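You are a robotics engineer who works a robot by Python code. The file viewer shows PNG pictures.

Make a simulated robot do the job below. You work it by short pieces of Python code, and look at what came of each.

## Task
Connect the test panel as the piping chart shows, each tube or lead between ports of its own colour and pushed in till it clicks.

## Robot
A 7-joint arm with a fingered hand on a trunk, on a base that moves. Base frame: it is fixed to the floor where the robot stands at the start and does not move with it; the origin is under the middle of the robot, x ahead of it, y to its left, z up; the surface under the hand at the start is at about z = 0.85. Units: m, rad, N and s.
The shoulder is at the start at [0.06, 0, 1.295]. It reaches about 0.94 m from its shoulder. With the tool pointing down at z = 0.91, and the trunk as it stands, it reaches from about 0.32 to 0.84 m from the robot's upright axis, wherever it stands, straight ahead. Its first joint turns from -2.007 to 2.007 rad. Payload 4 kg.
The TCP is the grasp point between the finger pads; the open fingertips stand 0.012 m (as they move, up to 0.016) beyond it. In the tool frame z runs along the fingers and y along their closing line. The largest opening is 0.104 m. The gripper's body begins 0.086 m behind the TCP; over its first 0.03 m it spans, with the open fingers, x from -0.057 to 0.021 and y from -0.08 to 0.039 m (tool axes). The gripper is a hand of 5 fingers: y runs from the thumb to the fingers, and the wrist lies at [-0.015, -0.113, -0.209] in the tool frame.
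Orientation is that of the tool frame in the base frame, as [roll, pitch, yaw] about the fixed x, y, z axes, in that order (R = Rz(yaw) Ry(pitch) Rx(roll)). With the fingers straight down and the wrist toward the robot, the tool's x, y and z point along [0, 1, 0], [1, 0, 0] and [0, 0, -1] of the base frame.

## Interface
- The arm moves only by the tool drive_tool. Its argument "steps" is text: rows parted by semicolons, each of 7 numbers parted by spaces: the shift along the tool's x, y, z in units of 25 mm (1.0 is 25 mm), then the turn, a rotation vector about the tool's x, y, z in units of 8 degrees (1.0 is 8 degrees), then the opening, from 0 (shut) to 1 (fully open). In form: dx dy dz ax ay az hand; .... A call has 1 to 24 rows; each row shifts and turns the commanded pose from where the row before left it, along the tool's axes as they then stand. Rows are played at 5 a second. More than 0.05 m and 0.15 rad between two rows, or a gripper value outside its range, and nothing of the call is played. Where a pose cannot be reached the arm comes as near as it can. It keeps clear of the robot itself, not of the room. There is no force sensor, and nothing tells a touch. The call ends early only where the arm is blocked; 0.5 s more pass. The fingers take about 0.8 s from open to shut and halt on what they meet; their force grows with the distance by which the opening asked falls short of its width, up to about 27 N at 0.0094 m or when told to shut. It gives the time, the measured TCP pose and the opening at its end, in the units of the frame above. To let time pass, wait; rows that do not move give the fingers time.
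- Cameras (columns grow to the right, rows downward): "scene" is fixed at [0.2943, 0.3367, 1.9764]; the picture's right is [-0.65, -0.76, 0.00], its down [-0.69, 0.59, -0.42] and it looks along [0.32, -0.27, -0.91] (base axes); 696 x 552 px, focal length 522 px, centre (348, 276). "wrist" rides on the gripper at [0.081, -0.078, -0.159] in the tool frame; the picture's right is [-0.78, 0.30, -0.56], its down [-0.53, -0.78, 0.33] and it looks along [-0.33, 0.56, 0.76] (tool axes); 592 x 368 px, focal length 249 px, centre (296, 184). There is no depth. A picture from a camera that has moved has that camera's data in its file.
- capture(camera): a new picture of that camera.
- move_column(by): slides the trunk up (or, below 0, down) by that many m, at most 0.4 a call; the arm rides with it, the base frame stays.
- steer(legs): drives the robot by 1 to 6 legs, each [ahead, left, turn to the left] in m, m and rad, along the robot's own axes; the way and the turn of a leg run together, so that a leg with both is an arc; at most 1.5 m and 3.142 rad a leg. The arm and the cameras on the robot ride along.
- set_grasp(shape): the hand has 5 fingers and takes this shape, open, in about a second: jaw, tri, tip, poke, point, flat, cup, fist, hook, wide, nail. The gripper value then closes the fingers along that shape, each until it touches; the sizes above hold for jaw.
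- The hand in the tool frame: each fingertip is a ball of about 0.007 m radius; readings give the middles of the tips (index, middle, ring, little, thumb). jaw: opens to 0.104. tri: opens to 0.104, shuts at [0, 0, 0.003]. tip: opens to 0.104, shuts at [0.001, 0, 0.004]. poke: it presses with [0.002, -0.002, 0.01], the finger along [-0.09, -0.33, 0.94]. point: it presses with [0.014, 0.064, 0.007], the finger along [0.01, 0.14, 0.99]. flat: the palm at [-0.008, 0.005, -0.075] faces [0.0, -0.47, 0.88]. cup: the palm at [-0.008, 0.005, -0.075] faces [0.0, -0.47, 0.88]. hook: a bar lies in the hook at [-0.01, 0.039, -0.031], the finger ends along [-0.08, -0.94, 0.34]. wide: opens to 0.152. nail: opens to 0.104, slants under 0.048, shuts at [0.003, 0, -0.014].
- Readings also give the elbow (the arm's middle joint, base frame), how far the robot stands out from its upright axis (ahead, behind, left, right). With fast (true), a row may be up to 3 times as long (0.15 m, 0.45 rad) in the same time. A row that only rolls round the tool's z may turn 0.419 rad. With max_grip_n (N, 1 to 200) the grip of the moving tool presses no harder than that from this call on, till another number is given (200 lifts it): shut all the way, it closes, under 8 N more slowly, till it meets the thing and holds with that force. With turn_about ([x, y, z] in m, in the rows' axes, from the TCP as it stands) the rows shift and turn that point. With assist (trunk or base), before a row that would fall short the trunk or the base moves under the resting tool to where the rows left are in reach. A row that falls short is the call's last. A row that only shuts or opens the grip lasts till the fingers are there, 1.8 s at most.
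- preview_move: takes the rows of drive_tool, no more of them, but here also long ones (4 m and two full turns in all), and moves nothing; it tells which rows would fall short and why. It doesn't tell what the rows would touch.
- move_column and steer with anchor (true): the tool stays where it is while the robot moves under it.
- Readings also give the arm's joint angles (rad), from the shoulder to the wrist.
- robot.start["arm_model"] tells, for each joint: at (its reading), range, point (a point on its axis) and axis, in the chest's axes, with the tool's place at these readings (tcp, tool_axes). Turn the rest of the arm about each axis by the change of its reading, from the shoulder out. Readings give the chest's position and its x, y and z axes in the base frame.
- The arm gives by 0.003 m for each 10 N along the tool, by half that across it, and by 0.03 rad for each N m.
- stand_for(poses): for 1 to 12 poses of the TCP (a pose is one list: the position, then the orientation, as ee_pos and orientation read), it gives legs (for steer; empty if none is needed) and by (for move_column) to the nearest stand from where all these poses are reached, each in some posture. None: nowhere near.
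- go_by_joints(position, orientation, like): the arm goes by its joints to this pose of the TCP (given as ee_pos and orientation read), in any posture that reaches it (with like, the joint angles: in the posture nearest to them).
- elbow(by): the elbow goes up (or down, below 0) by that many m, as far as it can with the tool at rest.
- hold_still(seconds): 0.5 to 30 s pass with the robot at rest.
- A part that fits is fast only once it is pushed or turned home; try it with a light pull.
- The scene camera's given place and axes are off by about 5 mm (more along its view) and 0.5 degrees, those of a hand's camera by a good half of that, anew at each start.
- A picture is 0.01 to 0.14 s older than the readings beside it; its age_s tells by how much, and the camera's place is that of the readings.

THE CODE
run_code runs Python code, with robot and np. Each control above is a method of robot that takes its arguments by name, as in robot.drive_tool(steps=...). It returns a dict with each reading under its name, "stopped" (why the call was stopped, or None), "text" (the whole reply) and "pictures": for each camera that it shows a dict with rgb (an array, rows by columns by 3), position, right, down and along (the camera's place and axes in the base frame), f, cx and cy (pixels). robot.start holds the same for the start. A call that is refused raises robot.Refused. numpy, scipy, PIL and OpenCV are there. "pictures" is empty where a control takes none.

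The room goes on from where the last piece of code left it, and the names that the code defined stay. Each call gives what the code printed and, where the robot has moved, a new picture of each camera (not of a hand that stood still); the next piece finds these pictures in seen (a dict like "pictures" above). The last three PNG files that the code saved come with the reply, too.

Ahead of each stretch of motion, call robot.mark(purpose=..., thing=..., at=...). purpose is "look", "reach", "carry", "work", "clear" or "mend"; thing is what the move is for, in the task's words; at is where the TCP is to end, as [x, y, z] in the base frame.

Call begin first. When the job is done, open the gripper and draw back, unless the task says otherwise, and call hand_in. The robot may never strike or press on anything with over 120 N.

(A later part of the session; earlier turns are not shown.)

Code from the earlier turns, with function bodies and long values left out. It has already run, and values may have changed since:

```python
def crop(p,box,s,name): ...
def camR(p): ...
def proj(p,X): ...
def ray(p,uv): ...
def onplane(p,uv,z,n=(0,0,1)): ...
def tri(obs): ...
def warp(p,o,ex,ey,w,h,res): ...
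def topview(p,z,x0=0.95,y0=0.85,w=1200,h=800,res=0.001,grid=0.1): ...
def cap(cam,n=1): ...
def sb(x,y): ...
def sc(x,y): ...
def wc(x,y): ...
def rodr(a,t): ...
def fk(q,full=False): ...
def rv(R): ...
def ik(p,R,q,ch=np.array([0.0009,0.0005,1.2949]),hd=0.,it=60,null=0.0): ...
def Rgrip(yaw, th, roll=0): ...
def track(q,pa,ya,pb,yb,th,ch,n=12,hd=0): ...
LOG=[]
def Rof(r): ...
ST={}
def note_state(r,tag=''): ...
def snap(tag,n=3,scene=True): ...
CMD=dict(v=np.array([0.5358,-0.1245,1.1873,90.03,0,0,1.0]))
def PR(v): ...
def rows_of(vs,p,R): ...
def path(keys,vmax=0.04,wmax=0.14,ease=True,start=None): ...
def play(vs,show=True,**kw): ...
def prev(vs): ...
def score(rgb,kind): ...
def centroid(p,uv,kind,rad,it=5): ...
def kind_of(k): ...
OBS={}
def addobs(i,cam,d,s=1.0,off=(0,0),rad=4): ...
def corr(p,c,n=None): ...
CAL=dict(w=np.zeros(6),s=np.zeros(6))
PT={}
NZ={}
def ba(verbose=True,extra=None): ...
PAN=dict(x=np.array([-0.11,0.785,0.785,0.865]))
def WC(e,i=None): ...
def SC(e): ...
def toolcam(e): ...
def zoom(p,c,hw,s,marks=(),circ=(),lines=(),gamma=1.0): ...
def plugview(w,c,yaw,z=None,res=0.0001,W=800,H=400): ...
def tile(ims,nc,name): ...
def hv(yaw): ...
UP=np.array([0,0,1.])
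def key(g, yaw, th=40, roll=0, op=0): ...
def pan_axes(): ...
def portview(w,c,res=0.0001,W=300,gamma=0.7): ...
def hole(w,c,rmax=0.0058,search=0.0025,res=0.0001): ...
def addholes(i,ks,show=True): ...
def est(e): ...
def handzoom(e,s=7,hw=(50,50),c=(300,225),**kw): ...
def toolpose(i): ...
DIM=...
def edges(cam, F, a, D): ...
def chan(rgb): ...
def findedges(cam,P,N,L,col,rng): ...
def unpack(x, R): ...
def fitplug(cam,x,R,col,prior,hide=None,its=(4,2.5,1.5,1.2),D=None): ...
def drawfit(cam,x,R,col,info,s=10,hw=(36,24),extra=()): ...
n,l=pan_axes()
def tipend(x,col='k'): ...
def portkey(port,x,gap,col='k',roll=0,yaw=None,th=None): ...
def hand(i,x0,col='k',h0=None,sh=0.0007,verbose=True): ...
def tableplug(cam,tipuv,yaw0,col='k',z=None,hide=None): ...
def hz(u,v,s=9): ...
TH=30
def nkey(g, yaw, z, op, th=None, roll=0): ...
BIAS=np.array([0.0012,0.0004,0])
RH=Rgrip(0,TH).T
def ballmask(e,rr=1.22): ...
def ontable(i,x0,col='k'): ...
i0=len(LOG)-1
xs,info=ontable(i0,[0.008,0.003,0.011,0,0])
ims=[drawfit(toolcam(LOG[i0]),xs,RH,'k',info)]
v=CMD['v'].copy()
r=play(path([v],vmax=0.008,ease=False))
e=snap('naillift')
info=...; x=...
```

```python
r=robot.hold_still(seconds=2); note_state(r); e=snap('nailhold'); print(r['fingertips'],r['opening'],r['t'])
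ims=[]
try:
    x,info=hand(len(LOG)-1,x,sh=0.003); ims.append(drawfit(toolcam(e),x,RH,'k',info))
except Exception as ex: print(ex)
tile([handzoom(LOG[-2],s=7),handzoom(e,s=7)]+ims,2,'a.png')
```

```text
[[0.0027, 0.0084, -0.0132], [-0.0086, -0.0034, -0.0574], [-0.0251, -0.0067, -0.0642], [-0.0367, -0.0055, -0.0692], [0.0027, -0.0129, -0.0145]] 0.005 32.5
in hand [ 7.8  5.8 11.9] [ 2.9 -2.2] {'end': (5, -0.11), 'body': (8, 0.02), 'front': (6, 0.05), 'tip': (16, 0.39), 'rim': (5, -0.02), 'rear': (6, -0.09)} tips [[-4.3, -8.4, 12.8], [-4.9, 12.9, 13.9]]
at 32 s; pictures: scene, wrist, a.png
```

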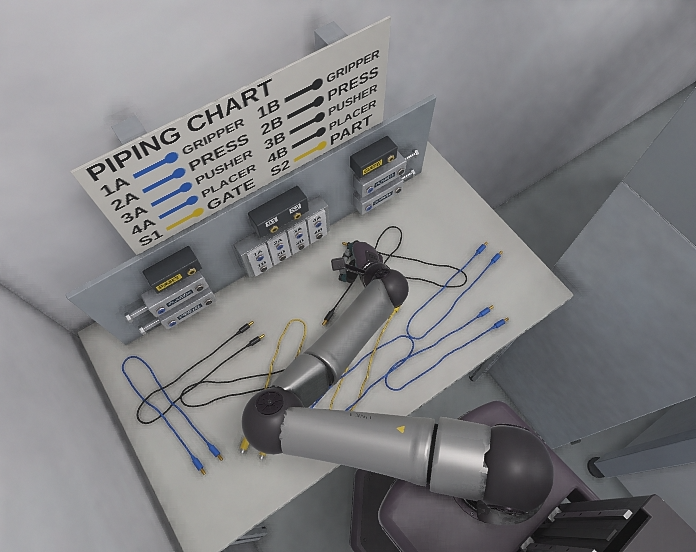

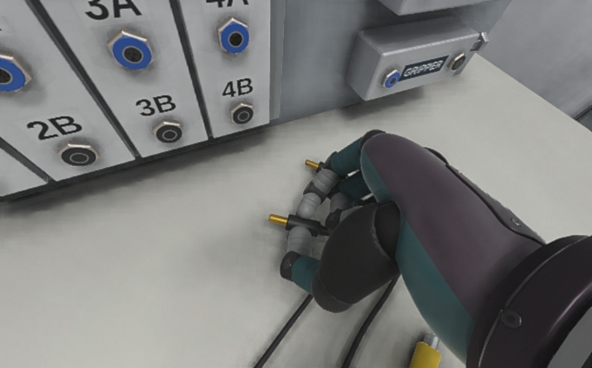

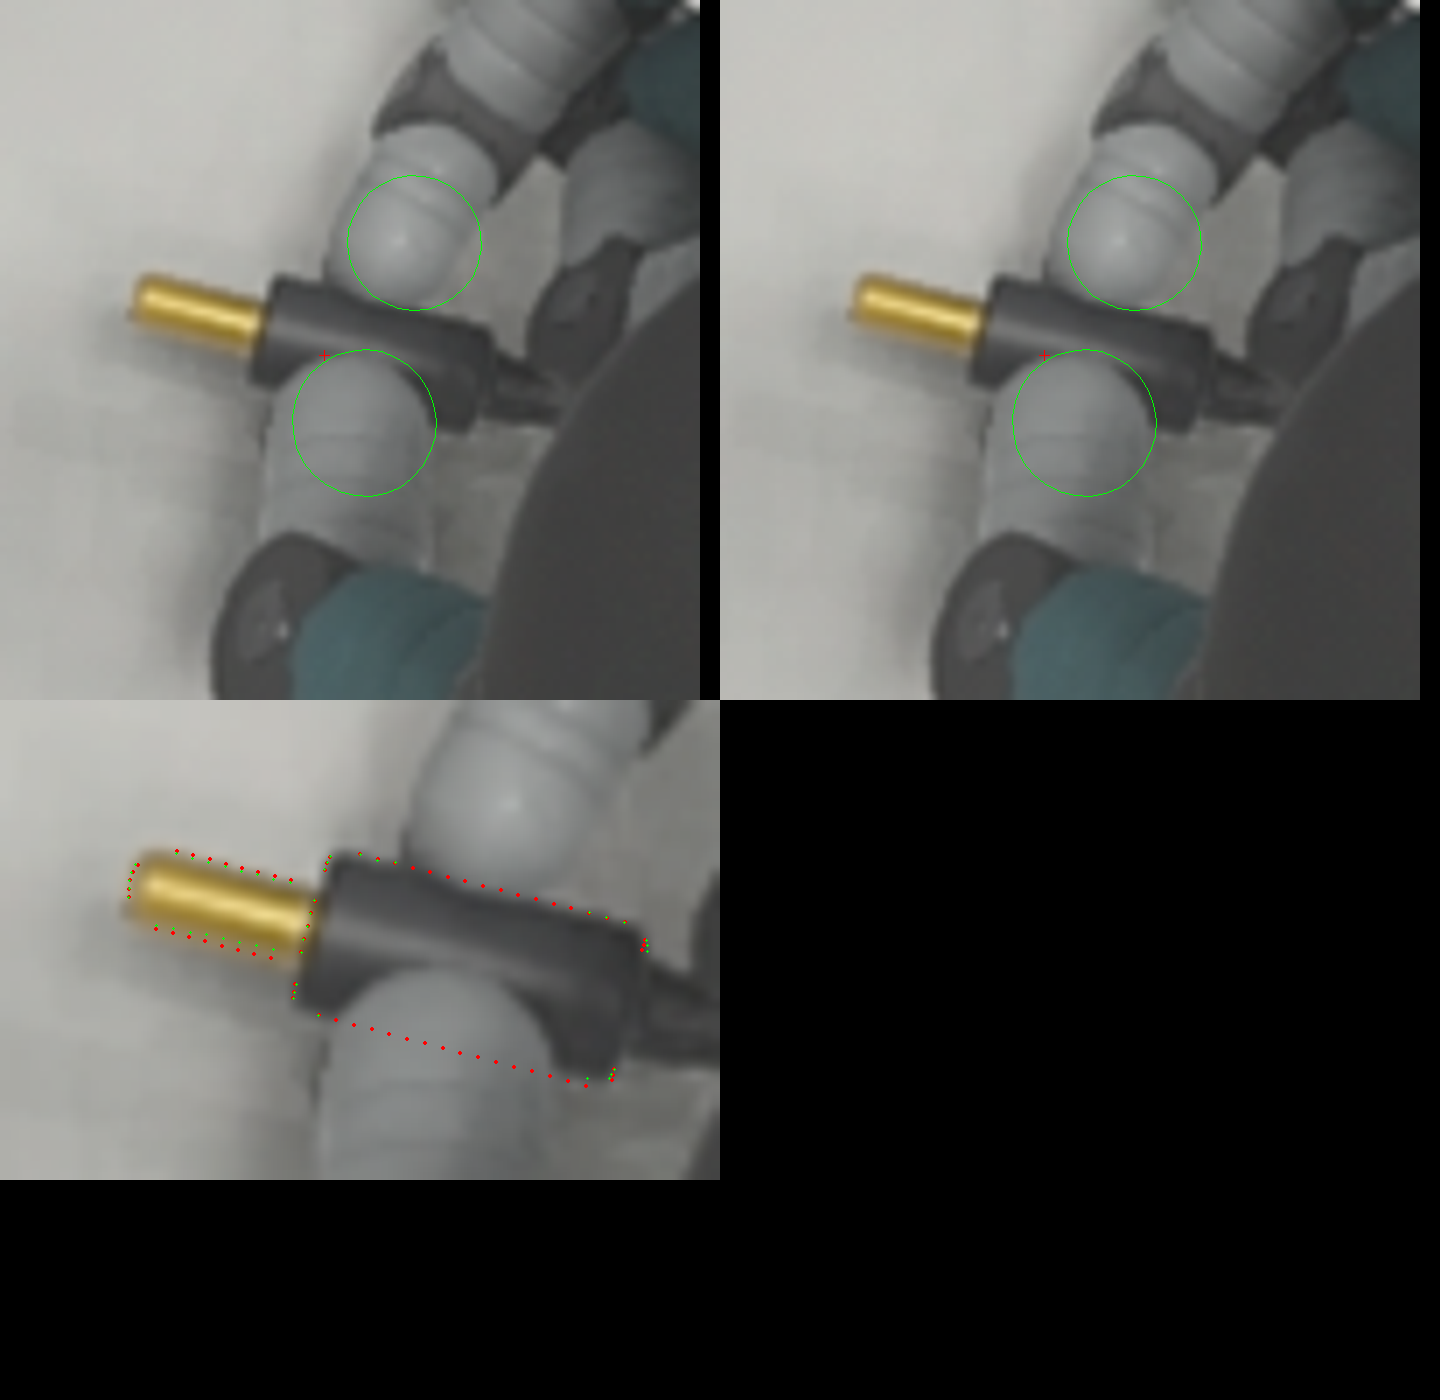

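```python
n,l=pan_axes(); PY=np.degrees(PAN['x'][0])
def portkey(port,x,gap,col='k',roll=0,yaw=None,th=None):
    yw=PY-np.degrees(x[3]) if yaw is None else yaw; th=TH-np.degrees(x[4]) if th is None else th
    R=Rgrip(yw,th,roll); return list(PT[port]-gap*n-R@tipend(x,col)+BIAS)+[yw,th,roll,0]
print(Rgrip(0,30)@unpack(np.array([0,0,0,0,0.1]),RH)[1], Rgrip(0,30-5.73)@unpack(np.array([0,0,0,0,0.1]),RH)[1])
kk=portkey('3B',x,0.012,yaw=PY-2,th=31); k1=portkey('3B',x,0.035,yaw=PY+12,th=31); k1[1]-=0.015; k1[2]-=0.008
vs=path([k1,kk],vmax=0.02,wmax=0.09); prev(vs); print(kk)
r=play(vs); e=snap('pre3B'); print(r['fingertips']); i=len(LOG)-1
x,info=hand(i,x)
s=SC(e); tile([drawfit(toolcam(e),x,RH,'k',info,hw=(45,35),s=9),zoom(s,proj(s,PT['3B']),(30,23),13,gamma=0.7),portview(WC(e),PT['3B'],W=400)],2,'a.png')
```

```text
[0.995  0.     0.0998] [ 1.  0. -0.]
11 rows: every row is in reach
fingertips at the last pose, as now bent (base frame): [[0.761, 0.038, 0.918], [0.73, 0.054, 0.95], [0.713, 0.059, 0.948], [0.701, 0.061, 0.946], [0.763, 0.059, 0.92]]
[np.float64(0.7673202281803778), np.float64(0.04602769317517164), np.float64(0.9064406997314504), np.float64(-8.290805165326482), 31, 0, 0]
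t 35.2 pos [0.7663 0.0453 0.9058] err mm [-1.  -0.7 -0.6] deg [-0.03  0.01 -0.09] open 0.0044 q [-0.55  1.15 -0.6   1.62  2.42 -0.41 -0.26] elb [0.4713, 0.2879, 1.3483] chest [0.1418, 0.1198, 1.2047]
[[0.0027, 0.0084, -0.0132], [-0.0086, -0.0034, -0.0574], [-0.0251, -0.0067, -0.0642], [-0.0367, -0.0055, -0.0692], [0.0018, -0.0127, -0.0149]]
in hand [ 7.6  6.  12.1] [ 2.8 -1.8] {'end': (5, -0.05), 'body': (8, 0.09), 'front': (6, -0.13), 'tip': (16, -0.03), 'rim': (5, 0.06), 'rear': (6, -0.13)} tips [[-4.3, -8.4, 12.8], [-5.9, 12.7, 13.8]]
at 36 s; pictures: scene, wrist, a.png
```

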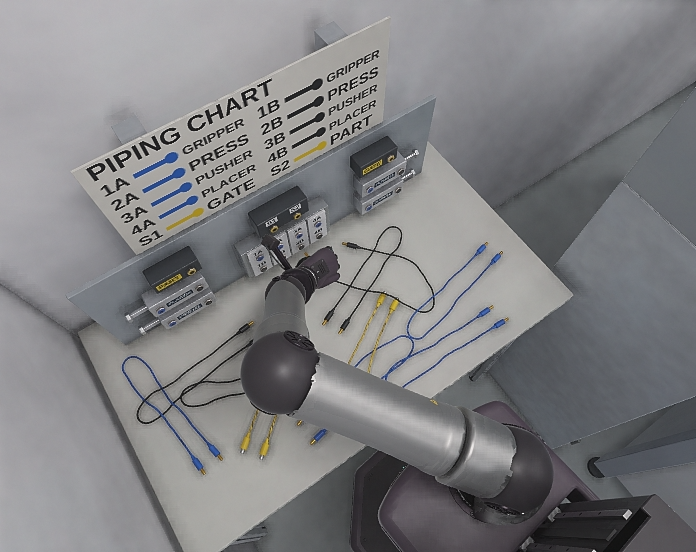

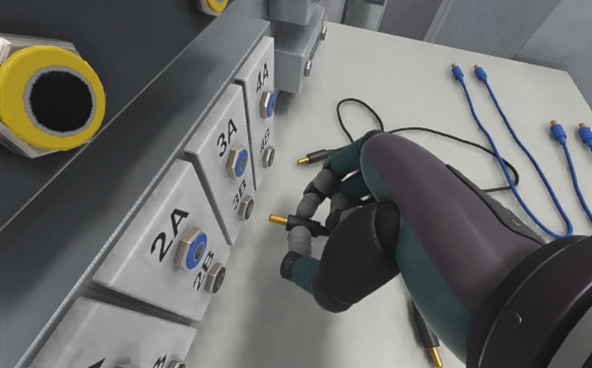

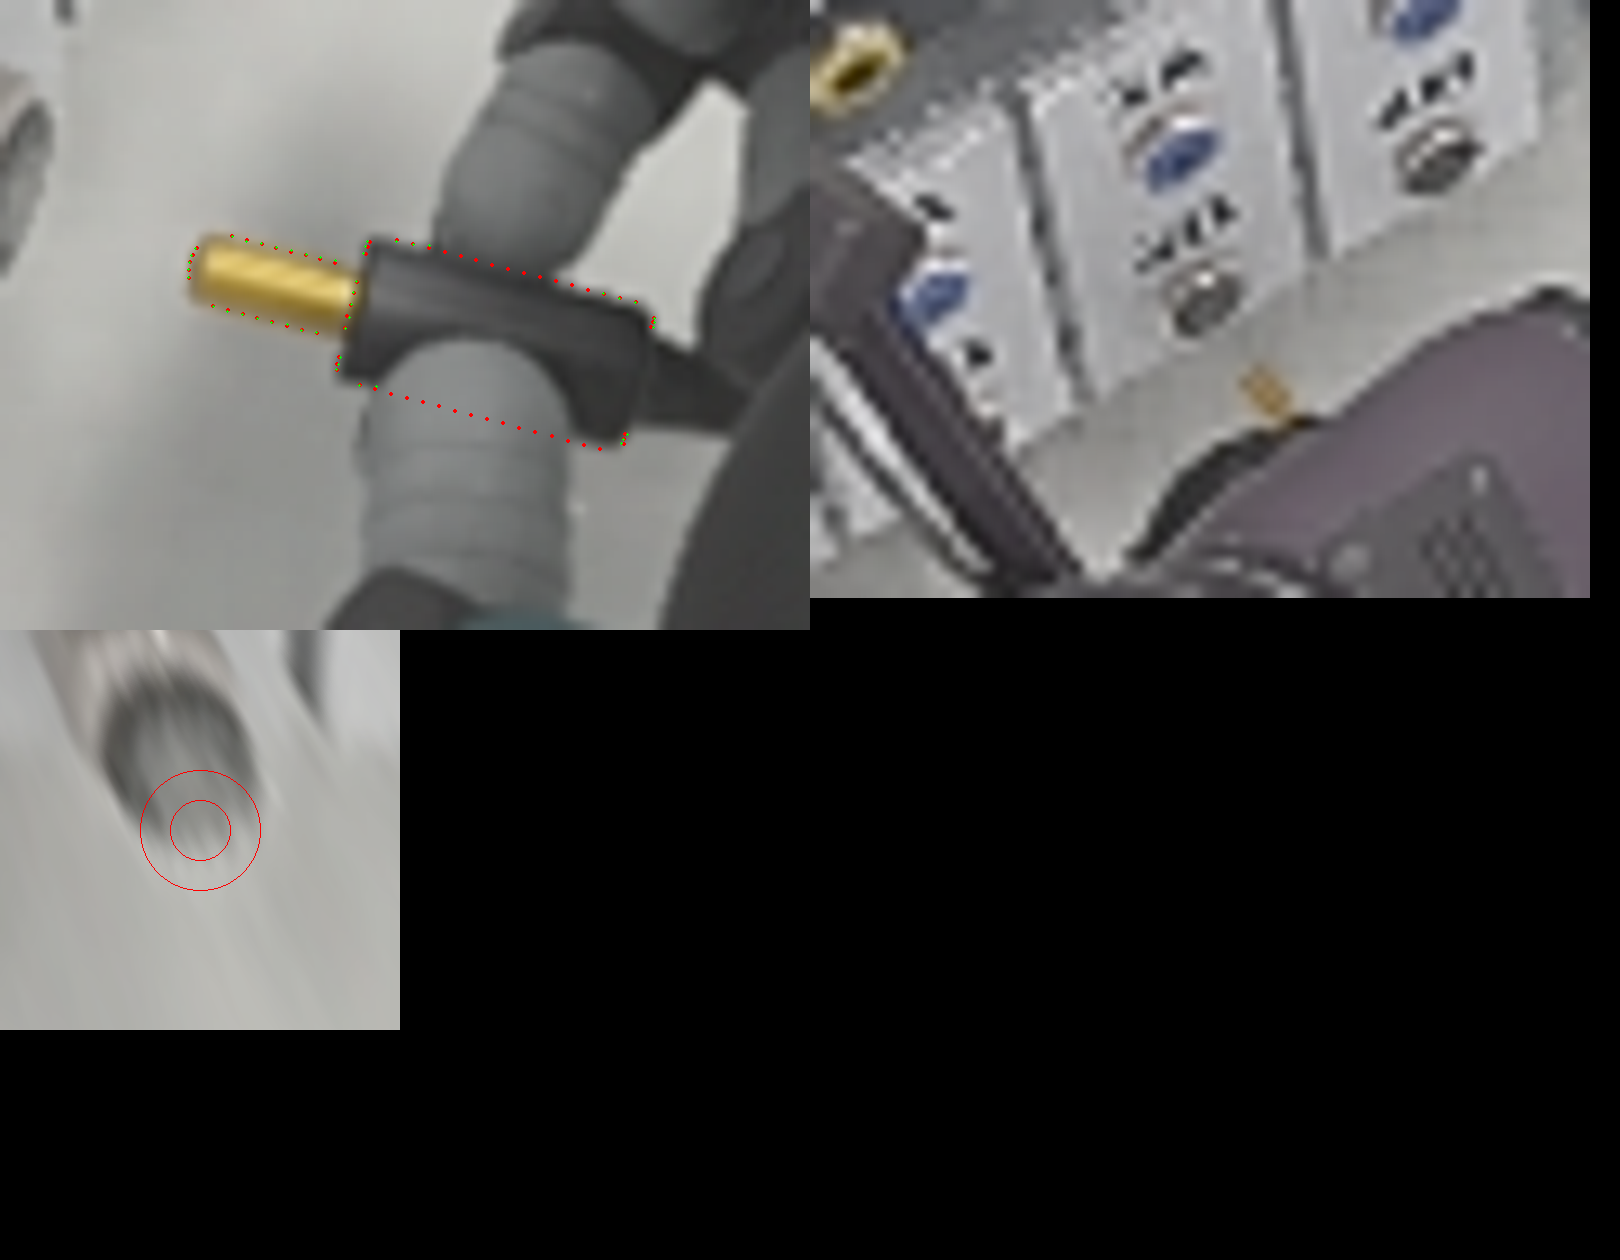

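```python
i=len(LOG)-1
for k,uv in {'S1':(60,100.5),'2A':(197.5,249.5),'3A':(240,162),'4A':(270.5,104),'2B':(218.5,279.5),'3B':(248.5,207.5),'4B':(270.5,156.5)}.items(): OBS[(i,'w',k)]=np.array(uv,float)
ba(False)
ims=addholes(i,['S1','2A','3A','4A','2B','3B','4B']); tile(ims,4,'a.png')
ba(False); w=WC(LOG[i],i)
zoom(w,(245,200),(60,110),5,gamma=0.7,marks=[PT[k] for k in ['2A','3A','4A','2B','3B','4B']]).save('b.png')
import io,contextlib
b=io.StringIO()
with contextlib.redirect_stdout(b): ba()
print('\n'.join(x for x in b.getvalue().split('\n') if not x.startswith('t')))
```

```text
19 S1 [-0.3 -0.7] 0.04
19 2A [ 0.  -2.6] 1.28
19 3A [1.2 1.4] 1.34
19 4A [-2.2  1.1] 1.14
19 2B [1.4 1.2] 0.99
19 3B [1.4 1. ] 0.78
19 4B [ 0.3 -0.8] 0.58
0 s rms 0.14 []
0 w rms 0.12 []
1 w rms 0.15 []
2 w rms 0.22 []
3 w rms 0.1 []
4 w rms 0.1 []
5 w rms 0.07 []
6 w rms 0.06 []
7 w rms 0.05 []
8 w rms 0.04 []
12 w rms 0.18 []
11 w rms 0.35 [('2B', array([-0.7,  0.2]))]
13 w rms 0.06 []
14 w rms 0.05 []
15 w rms 0.04 []
19 w rms 1.31 [('3A', array([1.5, 1. ])), ('4A', array([-0.2,  4.4])), ('2B', array([ 0.7, -0.5]))]
w [-0.004   0.0023  0.004   0.0073 -0.0033  0.0013] [0.0007 0.0007 0.0012 0.0012 0.0013 0.0021] 
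s [ 0.003   0.0081  0.0007 -0.0105  0.0033 -0.0058] [0.0028 0.0029 0.0019 0.0025 0.0023 0.0022] 
pan -6.244303554729066 [0.7902 0.7901 0.8572] [0.0024 0.0007 0.0008 0.0013]
1A [0.8108 0.1465 0.9714] [0.79   0.2338 0.9714]
1B [0.8117 0.1467 0.9177] [0.791  0.2342 0.9177]
2A [0.8053 0.097  0.9714] [0.79   0.184  0.9714]
2B [0.8063 0.0971 0.9175] [0.791  0.1842 0.9175]
3A [0.8004 0.047  0.9713] [0.7905 0.1337 0.9713]
3B [0.8008 0.0469 0.9177] [0.7909 0.1337 0.9177]
4A [ 0.7941 -0.003   0.9719] [0.7897 0.0834 0.9719]
4B [ 0.7949 -0.0032  0.9182] [0.7905 0.0833 0.9182]
GATE [ 0.7733 -0.1948  1.0664] [ 0.7899 -0.1096  1.0664]
LlA [0.8355 0.3734 0.9157] [0.7899 0.4621 0.9157]
LlB [0.8265 0.2866 0.9157] [0.7904 0.3748 0.9157]
LuA [0.8349 0.3721 0.9907] [0.7895 0.4607 0.9907]
LuB [0.8266 0.2867 0.9908] [0.7905 0.375  0.9908]
PART [0.8257 0.2826 1.0666] [0.7901 0.3708 1.0666]
RlA [ 0.7786 -0.1433  0.9161] [ 0.7896 -0.0578  0.9161]
RlB [ 0.77   -0.2307  0.9161] [ 0.7905 -0.1456  0.9161]
RuA [ 0.7785 -0.1432  0.9912] [ 0.7895 -0.0577  0.9912]
RuB [ 0.7699 -0.2305  0.9912] [ 0.7904 -0.1454  0.9912]
S1 [0.8057 0.1    1.0509] [0.7901 0.187  1.0509]
S2 [0.7999 0.0442 1.0507] [0.7903 0.1309 1.0507]
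0 [0.0002 0.0005 0.     0.0009 0.0003 0.0001]
1 [-0.0001 -0.0002 -0.0001 -0.0005  0.0008 -0.0005]
2 [-0.0001 -0.     -0.     -0.0007 -0.0003 -0.0011]
3 [-0.0002  0.0002  0.0001  0.0004  0.0004  0.0011]
4 [-0.0002  0.0003 -0.001   0.0002  0.0002  0.0004]
5 [-0.0003  0.0001  0.0008  0.0001  0.0001  0.0002]
6 [ 0.0005 -0.     -0.001  -0.0001 -0.0003  0.0002]
7 [-0.0006  0.0005 -0.0004  0.0003  0.0003  0.0002]
8 [ 0.     -0.0006 -0.     -0.      0.0002 -0.0006]
11 [-0.0006  0.0002  0.0012 -0.0002  0.0011  0.0001]
12 [ 0.0004 -0.0002  0.0002 -0.0006 -0.0004 -0.0001]
13 [ 0.0004 -0.0003  0.0011 -0.0002 -0.0004  0.0001]
14 [ 0.     -0.0009 -0.0004 -0.0005 -0.0002  0.0001]
15 [ 0.     -0.0004 -0.0005 -0.0002  0.0001 -0.0001]
19 [ 0.0006  0.0013  0.0005  0.0023 -0.0041  0.0001]
at 36 s; pictures: a.png, b.png
```

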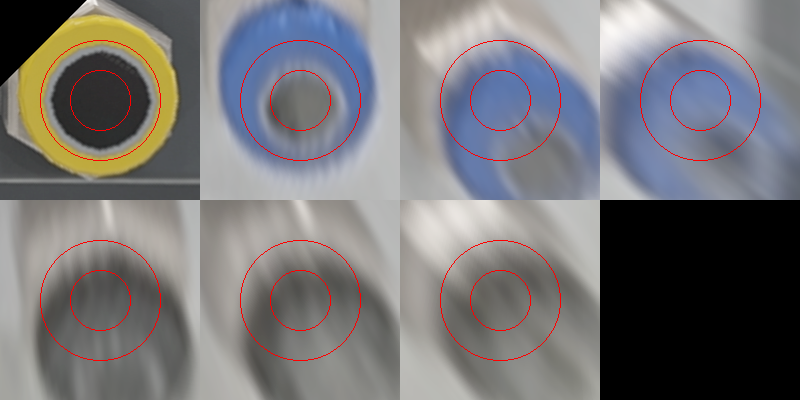

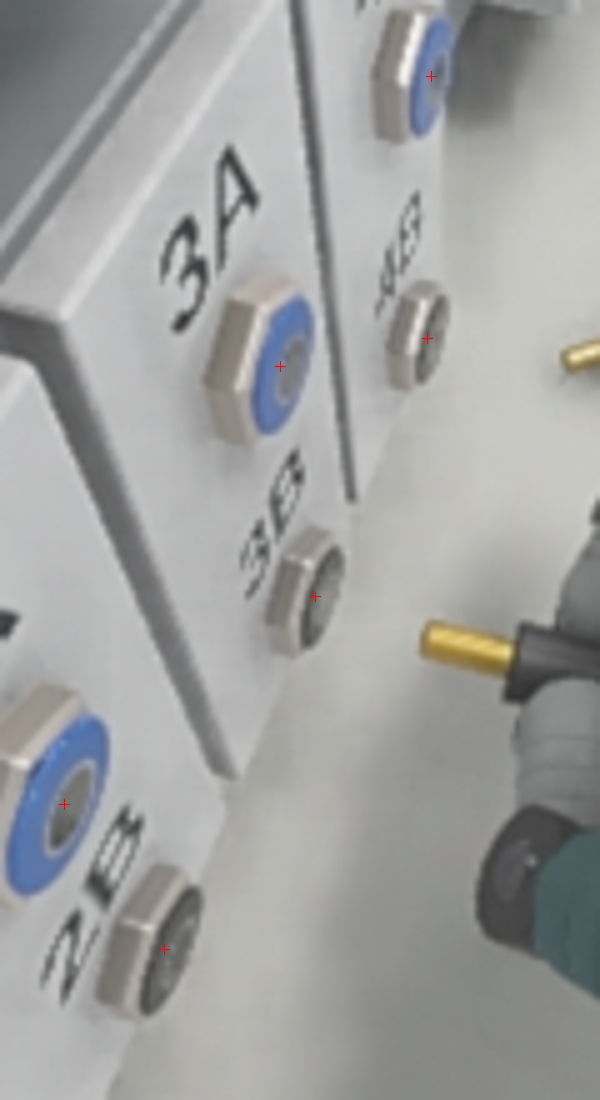

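```python
def hole(w,c,rmax=0.0058,search=0.003,res=0.00015,sv=None):
    n,l=pan_axes(); sv=search if sv is None else sv; rr=int(rmax/res); s=int(search/res); s2=int(sv/res); W=2*(rr+max(s,s2)+5)
    o=np.array(c)+l*res*W/2+UP*res*W/2
    I=warp(w,o,-l,-UP,W+1,W+1,res).astype(np.float32)
    yy,xx=np.mgrid[-rr:rr+1,-rr:rr+1]; m=np.clip((rr-np.hypot(xx,yy))/6,0,1)[...,None]
    def cost(dx,dy):
        P=I[W//2+dy-rr:W//2+dy+rr+1,W//2+dx-rr:W//2+dx+rr+1]; mu=(P*m).sum((0,1))/m.sum()
        return (m*(P-P[::-1,::-1])**2).sum()/((m*(P-mu)**2).sum()+1)
    b=min((cost(dx,dy),dx,dy) for dx in range(-s,s+1,2) for dy in range(-s2,s2+1,2))
    b=min((cost(dx,dy),dx,dy) for dx in range(b[1]-2,b[1]+3) for dy in range(b[2]-2,b[2]+3))
    return np.array(c)-l*b[1]*res-UP*b[2]*res,b[0]
def addholes(i,ks,show=True,init=None,cmax=0.45,**kw):
    w=WC(LOG[i],i); ims=[]; n,l=pan_axes()
    for k in ks:
        c0=PT[k] if not init or k not in init else onplane(w,init[k],PT[k]@n,n)
        X,c=hole(w,c0,**kw); ims.append(portview(w,X,W=200))
        if c<cmax: OBS[(i,'w',k)]=proj(w,X)
        else: OBS.pop((i,'w',k),None)
        if show: print(i,k,((X-PT[k])@np.array([l,UP]).T*1e3).round(1),round(c,2),proj(w,X).round(1))
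    return ims
init={'S1':(60,100.5),'2A':(199,251.6),'3A':(243.2,163.8),'4A':(272.6,105.2),'2B':(220,279.4),'3B':(249.8,209.6),'4B':(272.2,158)}
ims=addholes(19,list(init),init=init,cmax=0.6); ims+=addholes(11,['2A','3A','4A','2B','3B','S1','S2']); tile(ims,7,'a.png')
def ba2(show=('w','s','pan')):
    b=io.StringIO()
    with contextlib.redirect_stdout(b): ba()
    print('\n'.join(x for x in b.getvalue().split('\n') if x and (show=='all' and not x.startswith('t') or x.split()[0] in show or ('rms' in x and '[]' not in x))))
ba2('all')
```

```text
19 S1 [-0.  -0.1] 0.06 [ 64.8 103.3]
19 2A [-0.2 -1.6] 0.46 [199.1 251.7]
19 3A [-2.8 -3.8] 0.75 [243.6 163.7]
19 4A [-2.8 -1.9] 0.78 [272.7 105.1]
19 2B [-1.5 -7.4] 0.97 [220.9 280.3]
19 3B [-3.3 -6.6] 1.08 [250.3 209.8]
19 4B [-6.8 -3.6] 2.16 [273.  154.5]
11 2A [0.1 0.6] 0.04 [186.9 257.8]
11 3A [-0.2 -0.4] 0.11 [228.  180.2]
11 4A [0.9 0. ] 0.27 [256.6 126.5]
11 2B [-0.5 -1. ] 0.46 [220.3 285.5]
11 3B [-0.5 -1.2] 0.57 [247.5 221. ]
11 S1 [0. 0.] 0.03 [ 41.4 153.8]
11 S2 [0. 0.] 0.08 [168.3  43.4]
0 s rms 0.15 []
0 w rms 0.12 []
1 w rms 0.14 []
2 w rms 0.2 []
3 w rms 0.11 []
4 w rms 0.11 []
5 w rms 0.06 []
6 w rms 0.05 []
7 w rms 0.04 []
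8 w rms 0.06 []
12 w rms 0.12 []
11 w rms 0.09 []
13 w rms 0.06 []
14 w rms 0.04 []
15 w rms 0.03 []
19 w rms 0.03 []
w [-0.0038  0.0031  0.0041  0.0069 -0.0011 -0.0009] [0.0007 0.0007 0.0011 0.0012 0.0013 0.0022] 
s [ 0.0036  0.0064 -0.0003 -0.0084  0.0039 -0.0074] [0.0028 0.0029 0.0019 0.0024 0.0023 0.0022] 
pan -6.3159595944847355 [0.7898 0.7899 0.857 ] [0.0024 0.0006 0.0008 0.0013]
1A [0.8109 0.147  0.9712] [0.7898 0.2353 0.9712]
1B [0.8116 0.1472 0.9178] [0.7905 0.2356 0.9178]
2A [0.8055 0.0973 0.9712] [0.7899 0.1853 0.9712]
2B [0.8059 0.0974 0.9176] [0.7903 0.1855 0.9176]
3A [0.8    0.0473 0.9711] [0.7899 0.135  0.9711]
3B [0.8002 0.0473 0.9177] [0.7902 0.1351 0.9177]
4A [ 0.7942 -0.0026  0.9712] [0.7897 0.0848 0.9712]
4B [ 0.7945 -0.0027  0.9178] [0.79   0.0847 0.9178]
GATE [ 0.7729 -0.195   1.0656] [ 0.7896 -0.1087  1.0656]
LlA [0.8357 0.3741 0.9161] [0.7895 0.4637 0.9161]
LlB [0.8266 0.2872 0.9162] [0.79   0.3764 0.9162]
LuA [0.8352 0.3726 0.9912] [0.7891 0.4622 0.9912]
LuB [0.8267 0.2872 0.9913] [0.7901 0.3764 0.9913]
PART [0.826  0.2829 1.0669] [0.7899 0.372  1.0669]
RlA [ 0.7783 -0.143   0.9154] [ 0.7893 -0.0565  0.9154]
RlB [ 0.7694 -0.2303  0.9153] [ 0.7901 -0.1443  0.9153]
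RuA [ 0.7781 -0.1431  0.9905] [ 0.7891 -0.0566  0.9905]
RuB [ 0.7693 -0.2303  0.9905] [ 0.79   -0.1443  0.9905]
S1 [0.806  0.1001 1.0507] [0.7901 0.1882 1.0507]
S2 [0.7996 0.0443 1.0507] [0.7899 0.132  1.0507]
0 [0.0001 0.0006 0.0002 0.0011 0.0001 0.0002]
1 [ 0.0001 -0.0002 -0.0001 -0.0004  0.0006 -0.0005]
2 [-0.0001 -0.0001 -0.     -0.0006 -0.0004 -0.0011]
3 [-0.0001  0.0001 -0.0001  0.0006  0.0001  0.001 ]
4 [-0.0002  0.0004 -0.001   0.0002  0.      0.0005]
5 [-0.0004  0.0002  0.0009  0.0001  0.0001  0.0002]
6 [ 0.0005  0.0001 -0.0009 -0.0001 -0.0003  0.0001]
7 [-0.0006  0.0006 -0.0004  0.0003  0.0003  0.0002]
8 [-0.     -0.0004  0.     -0.      0.0002 -0.0008]
11 [-0.0003 -0.0001  0.0006 -0.0003  0.      0.0001]
12 [ 0.0006 -0.0004  0.      0.0001 -0.0006 -0.    ]
13 [ 0.0003 -0.0003  0.0011 -0.0002 -0.0004  0.0001]
14 [-0.0001 -0.0009 -0.0003 -0.0005 -0.0001 -0.    ]
15 [-0.0002 -0.0004 -0.0004 -0.0001  0.0002 -0.0002]
19 [0.0003 0.0009 0.0006 0.0002 0.     0.    ]
at 36 s; pictures: a.png
```

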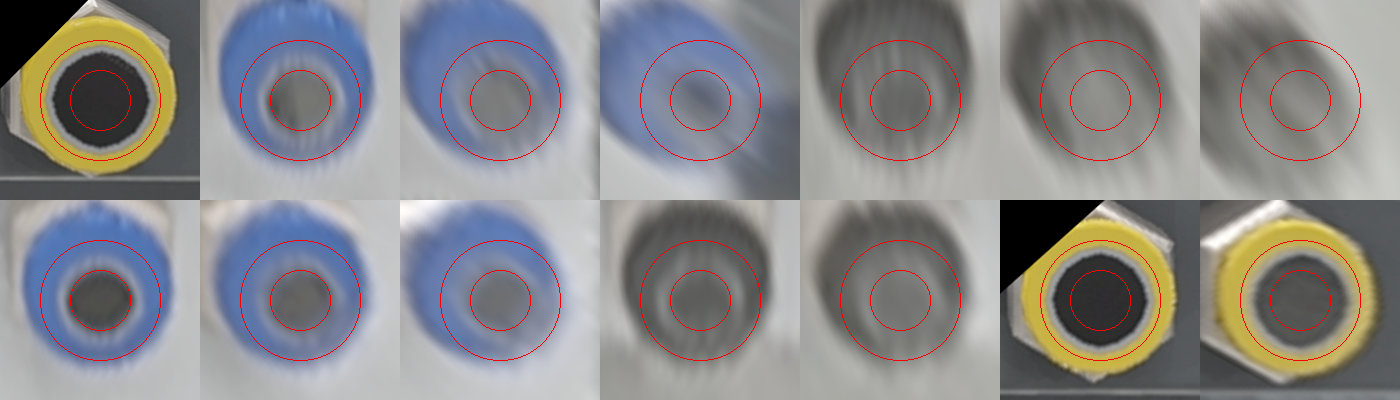

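```python
ims=addholes(19,['2A','3A','4A','2B','3B'],init=init,cmax=1.3,rmax=0.0048,search=0.002); ims+=addholes(11,['2A','3A','4A','2B','3B'],cmax=1,rmax=0.0048); tile(ims,5,'a.png')
ba2()
xs,_=ontable(16,xs); x,info=hand(19,x)
def report(i,x,port,col='k',scene=True):
    n,l=pan_axes(); B=np.array([n,l,UP]); p,R=toolpose(i); F,a=unpack(x,RH); F=p+R@F; a=R@a; T=F+a*DIM[col]['lt']
    d=B@(T-PT[port]); aa=B@a
    print('tip end - hole (in, left, up) mm',(d*1e3).round(1),' heading/pitch deg',np.degrees([aa[1],aa[2]]).round(1))
    if scene and col!='y':
        s=SC(LOG[i]); w=WC(LOG[i],i); M=F+a*DIM[col]['lt']*0.5; c=centroid(s,proj(s,M),'yel',5)
        if c is not None:
            X,rs=tri([(w,proj(w,M)),(s,c)]); print(' scene: px off',(c-proj(s,M)).round(2),'-> shift mm',(B@(X-M)*1e3).round(1))
    return d,F,a
d,F,a=report(19,x,'3B')
s=SC(LOG[19]); zoom(s,proj(s,F),(14,14),28,gamma=0.7,marks=[F,F+a*0.0137,PT['3B'],PT['3A']]).save('b.png')
```

```text
19 2A [-0. -0.] 0.52 [199.1 251.7]
19 3A [-0.5 -0.1] 0.74 [243.6 163.7]
19 4A [-0.4  0.9] 0.6 [272.7 105.1]
19 2B [1.7 1. ] 1.19 [218.7 283.2]
19 3B [-0.2  0.3] 1.2 [250.4 209.8]
11 2A [0.1 0. ] 0.04 [186.9 258. ]
11 3A [ 0.  -0.1] 0.07 [228.1 180.3]
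11 4A [ 0.  -0.1] 0.08 [256.6 126.5]
11 2B [-0.1 -0.4] 0.34 [220.2 285.5]
11 3B [-0.2 -0.6] 0.43 [247.6 221. ]
19 w rms 0.73 [('4A', array([-0.,  1.])), ('2B', array([ 0.9, -2.1]))]
w [-0.004   0.0029  0.0038  0.0069 -0.0016 -0.0004] [0.0007 0.0007 0.0011 0.0011 0.0013 0.0021] 
s [ 0.0036  0.007  -0.0004 -0.009   0.004  -0.007 ] [0.0028 0.0029 0.0019 0.0024 0.0023 0.0022] 
pan -6.307007162769472 [0.7899 0.7898 0.8571] [0.0024 0.0006 0.0008 0.0013]
on table [ 8.1  5.4 11.2] [5.2 0.2] {'end': (5, 0.28), 'body': (7, -0.01), 'front': (6, -0.03), 'tip': (16, 0.12), 'rim': (5, -0.11)} tips [[-3.2, -8.4, 13.4], [-4.7, 14.2, 14.1]]
in hand [ 7.6  5.7 11.8] [ 2.8 -1.8] {'end': (5, -0.05), 'body': (8, 0.09), 'front': (6, -0.13), 'tip': (16, -0.03), 'rim': (5, 0.06), 'rear': (6, -0.13)} tips [[-4.3, -8.4, 12.8], [-5.9, 12.7, 13.8]]
tip end - hole (in, left, up) mm [-14.5   1.1  -0.6]  heading/pitch deg [ 0.7 -0.8]
 scene: px off [ 0.12 -0.12] -> shift mm [ 0.1 -0.3 -0.3]
at 36 s; pictures: a.png, b.png
```

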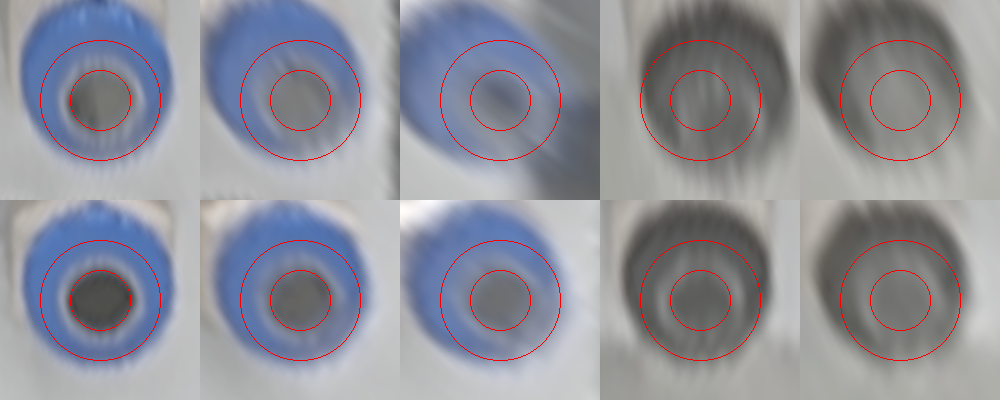

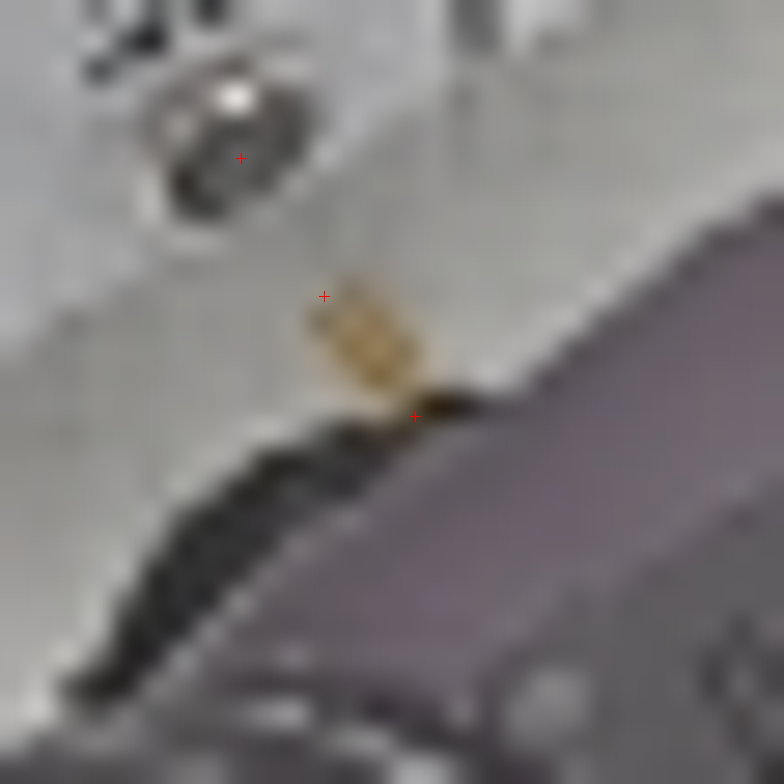

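```python
OBS[(19,'w','2B')]=np.array([220.9,280.3]); ba2(); x,info=hand(19,x); d,F,a=report(19,x,'3B')
def cambox(w,hx=0.0145,hy=0.0145,z0=-0.024,z1=0.001):
    M=camR(w); C=np.array([[sx*hx,sy*hy,z] for z in (z0,z1) for sx,sy in((1,1),(1,-1),(-1,-1),(-1,1))])@M+w['position']
    return C,[[C[0],C[1],C[2],C[3],C[0]],[C[4],C[5],C[6],C[7],C[4]]]+[[C[k],C[k+4]] for k in range(4)]
ims=[]
for j in (0,2,13,19,11,3):
    w=WC(LOG[j],j); s=SC(LOG[j]); C,Ls=cambox(w); ims.append(zoom(s,proj(s,w['position']),(25,25),10,gamma=0.5,lines=Ls))
tile(ims,3,'a.png')
C,_=cambox(WC(LOG[19],19)); print(((C-PT['S1'])@np.array([n,l,UP]).T*1e3).round(0))
```

```text
19 w rms 0.24 [('4A', array([0. , 0.8]))]
w [-0.0038  0.003   0.0039  0.0072 -0.0013 -0.0003] [0.0007 0.0007 0.0011 0.0011 0.0013 0.0021] 
s [ 0.0032  0.0065 -0.0002 -0.0086  0.0035 -0.0068] [0.0028 0.0029 0.0019 0.0024 0.0023 0.0021] 
pan -6.285700434078601 [0.7897 0.7898 0.8572] [0.0024 0.0006 0.0008 0.0013]
in hand [ 7.4  5.7 11.8] [ 2.8 -1.8] {'end': (5, -0.05), 'body': (8, 0.09), 'front': (6, -0.13), 'tip': (16, -0.03), 'rim': (5, 0.06), 'rear': (6, -0.13)} tips [[-4.3, -8.4, 12.8], [-5.9, 12.7, 13.8]]
tip end - hole (in, left, up) mm [-14.5   1.3  -0.6]  heading/pitch deg [ 0.6 -0.7]
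 scene: px off [ 0.25 -0.16] -> shift mm [ 0.3 -0.6 -0.9]
[[-61.  43.  41.]
 [-54.  20.  57.]
 [-26.  28.  55.]
 [-33.  51.  39.]
 [-59.  29.  20.]
 [-51.   6.  36.]
 [-24.  14.  34.]
 [-31.  37.  18.]]
at 36 s; pictures: a.png
```

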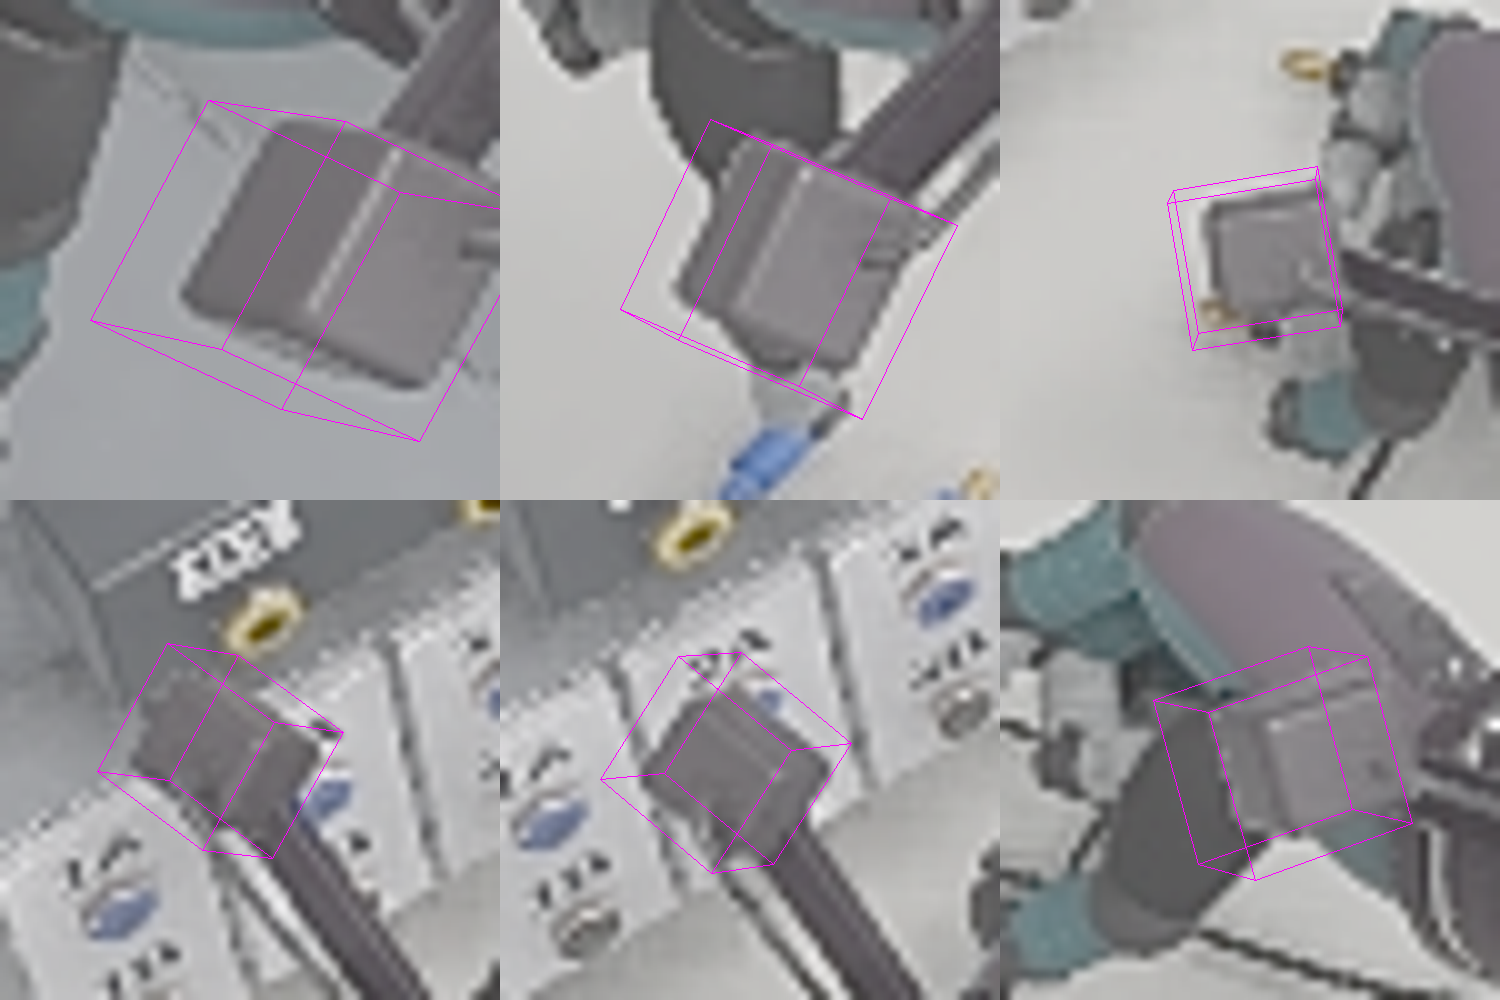

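```python
def shift(dn,dl=0,du=0,base=None):
    n,l=pan_axes(); v=(CMD['v'] if base is None else np.array(base)).copy(); v[:3]+=(dn*n+dl*l+du*UP)*1e-3; return v
robot.mark(purpose='work',thing='black tube, first plug into 3B',at=list(shift(28)[:3]))
v1=shift(7,-1.0,0.9); v2=shift(12,-1.0,0.9); v3=shift(15.5,-1.0,0.9); v4=shift(18.5,-1.0,0.9)
r=play([v1,v2,v3,v4]); e=snap('in3B'); i=len(LOG)-1
x,info=hand(i,x); d,F,a=report(i,x,'3B',scene=False)
tile([drawfit(toolcam(e),x,RH,'k',info,hw=(45,35),s=9),zoom(WC(e),(270,215),(45,35),9,gamma=0.7,marks=[PT['3B']])],2,'a.png')
```

```text
t 36.7 pos [0.7832 0.0417 0.9068] err mm [-2.4 -1.3 -0.5] deg [-0.03  0.01 -0.09] open 0.0041 q [-0.51  1.15 -0.56  1.56  2.42 -0.45 -0.29] elb [0.4813, 0.278, 1.3474] chest [0.1416, 0.1199, 1.2047]
in hand [ 7.1  4.9 10. ] [ 1.7 -1.7] {'end': (5, 0.22), 'body': (8, -0.01), 'front': (6, -0.44), 'tip': (16, -0.16), 'rim': (5, 0.39), 'rear': (6, 0.09)} tips [[-4.4, -8.8, 12.9], [-5.9, 12.7, 13.8]]
tip end - hole (in, left, up) mm [ 3.3 -1.3 -1.7]  heading/pitch deg [-0.4 -0.8]
at 37 s; pictures: scene, wrist, a.png
```

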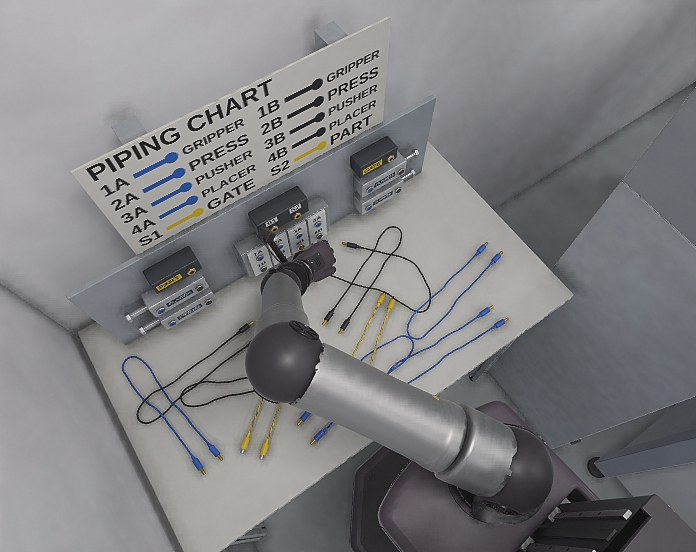

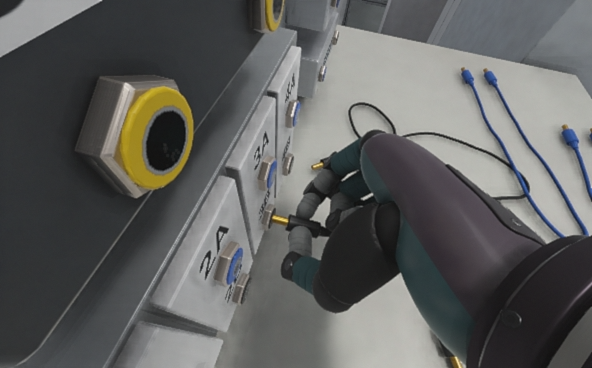

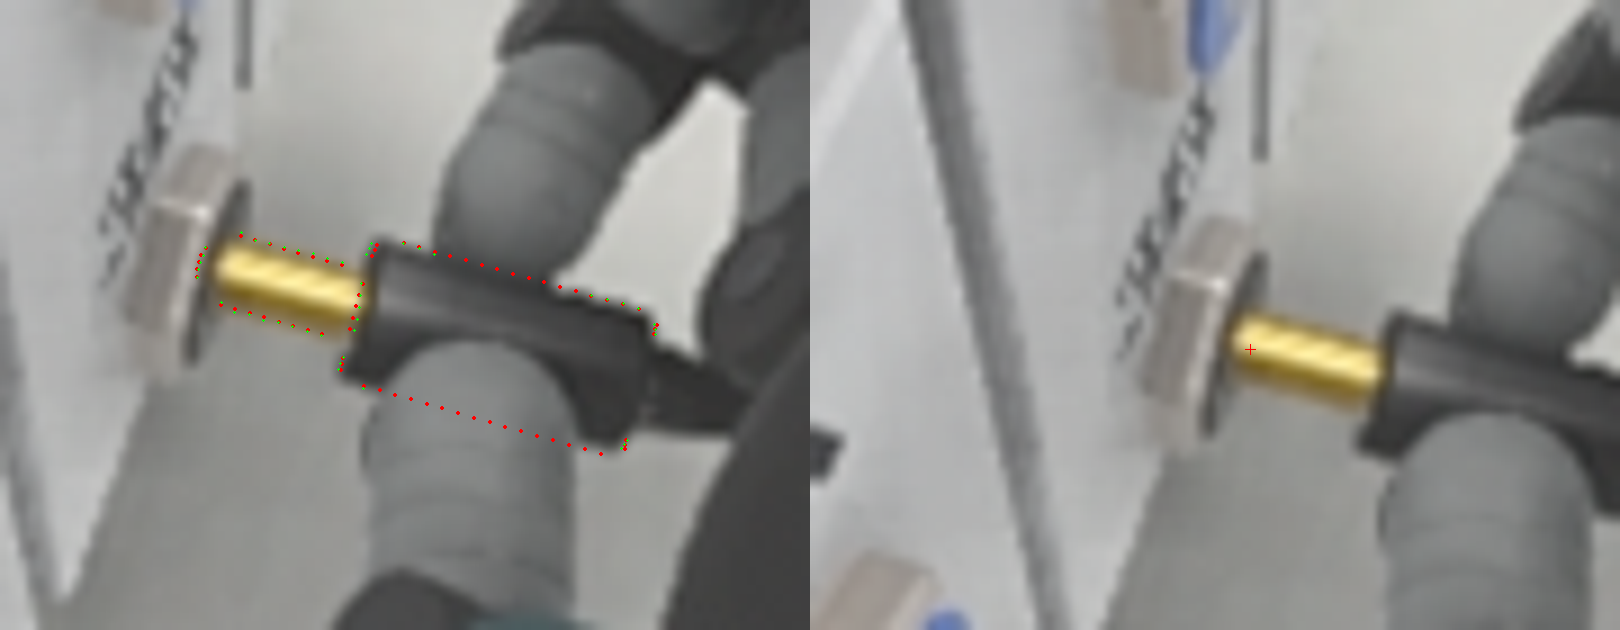

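```python
i=len(LOG)-1
ims=addholes(i,['S1'],init={'S1':(166,140)},search=0.002,sv=0.003); tile(ims,3,'a.png'); ba2()
for j in (19,20): print(np.array([n,l,UP])@toolpose(j)[0]*1e3, np.array([n,l,UP])@LOG[j]['p']*1e3,NZ[j])
w=WC(LOG[i],i)
zoom(w,(255,200),(60,110),6,gamma=0.7,marks=[PT[k] for k in ['2A','3A','4A','2B','3B','4B']]).save('b.png')
d,F,a=report(i,x,'3B',scene=False)
```

```text
20 S1 [ 0.1 -0.4] 0.11 [168.5 141.4]
19 w rms 0.24 [('4A', array([0. , 0.8]))]
w [-0.0038  0.0029  0.0039  0.0071 -0.0014 -0.0001] [0.0006 0.0007 0.001  0.0011 0.0012 0.0021] 
s [ 0.0031  0.0067 -0.0002 -0.0087  0.0035 -0.0067] [0.0028 0.0029 0.0018 0.0024 0.0023 0.0021] 
pan -6.2784419144930235 [0.7898 0.7899 0.8572] [0.0024 0.0006 0.0008 0.0013]
[754.486  130.5342 905.5455] [756.722  128.9944 905.8   ] [ 0.0002  0.001   0.0009  0.002  -0.0001 -0.0002]
[772.7356 128.6118 906.4567] [773.9147 127.2679 906.8   ] [-0.     -0.0003 -0.0001 -0.      0.     -0.    ]
tip end - hole (in, left, up) mm [ 3.4 -1.6 -1.5]  heading/pitch deg [-0.4 -0.8]
at 37 s; pictures: a.png, b.png
```

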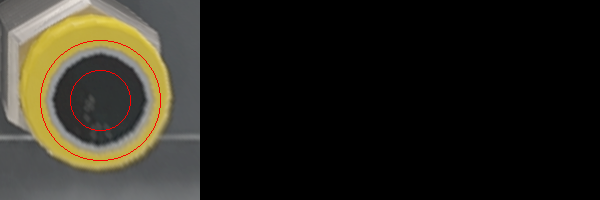

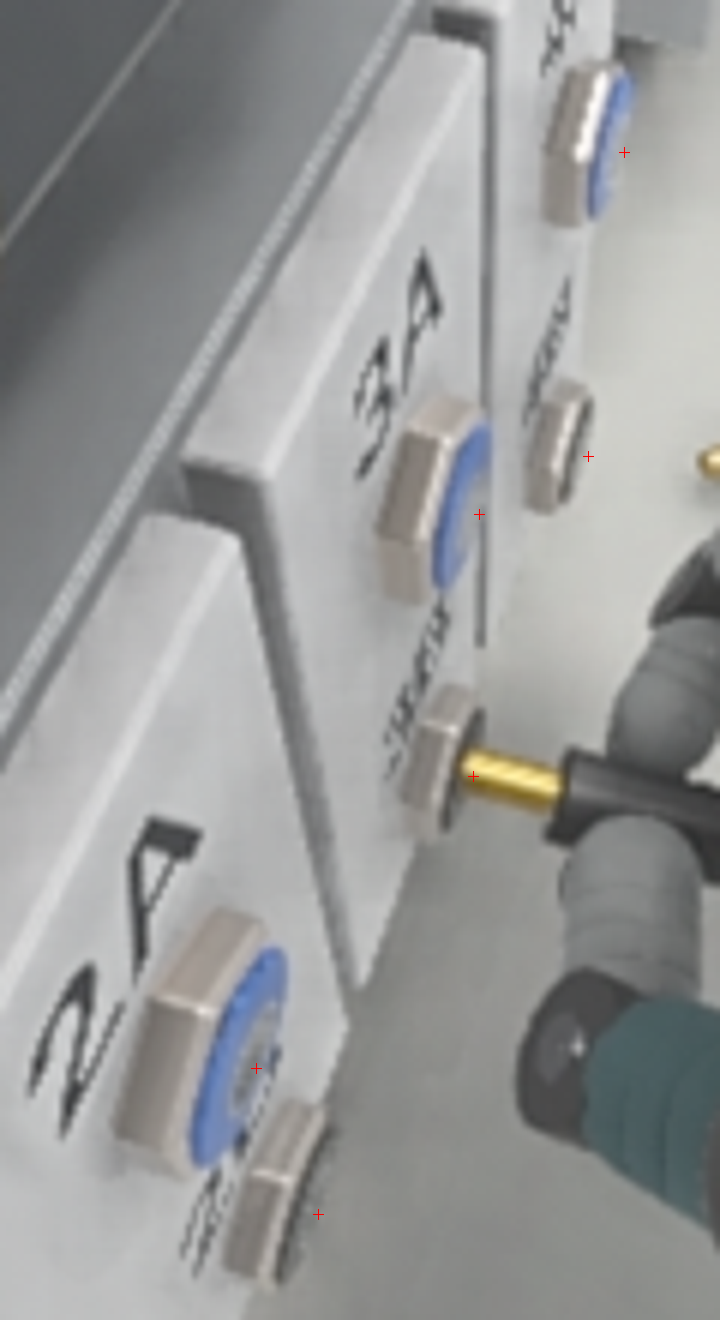

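```python
r=play([shift(2),shift(4)]); e=snap('in3B2'); i=len(LOG)-1; print(np.array([n,l,UP])@ST['p']*1e3, r['fingertips'])
tile([zoom(LOG[j]['w'],(285,220),(45,35),9,gamma=0.7) for j in (i-1,i)],2,'a.png')
```

```text
t 37.5 pos [0.7871 0.0437 0.9068] err mm [-2.5  1.1 -0.5] deg [-0.03  0.01 -0.09] open 0.0042 q [-0.5   1.16 -0.56  1.54  2.42 -0.46 -0.3 ] elb [0.4845, 0.2736, 1.3464] chest [0.1411, 0.1201, 1.2047]
[777.5721 129.6832 906.8   ] [[0.0026, 0.0088, -0.0134], [-0.0086, -0.0034, -0.0574], [-0.0251, -0.0067, -0.0642], [-0.0367, -0.0055, -0.0692], [-0.0001, -0.0135, -0.0152]]
at 38 s; pictures: scene, wrist, a.png
```

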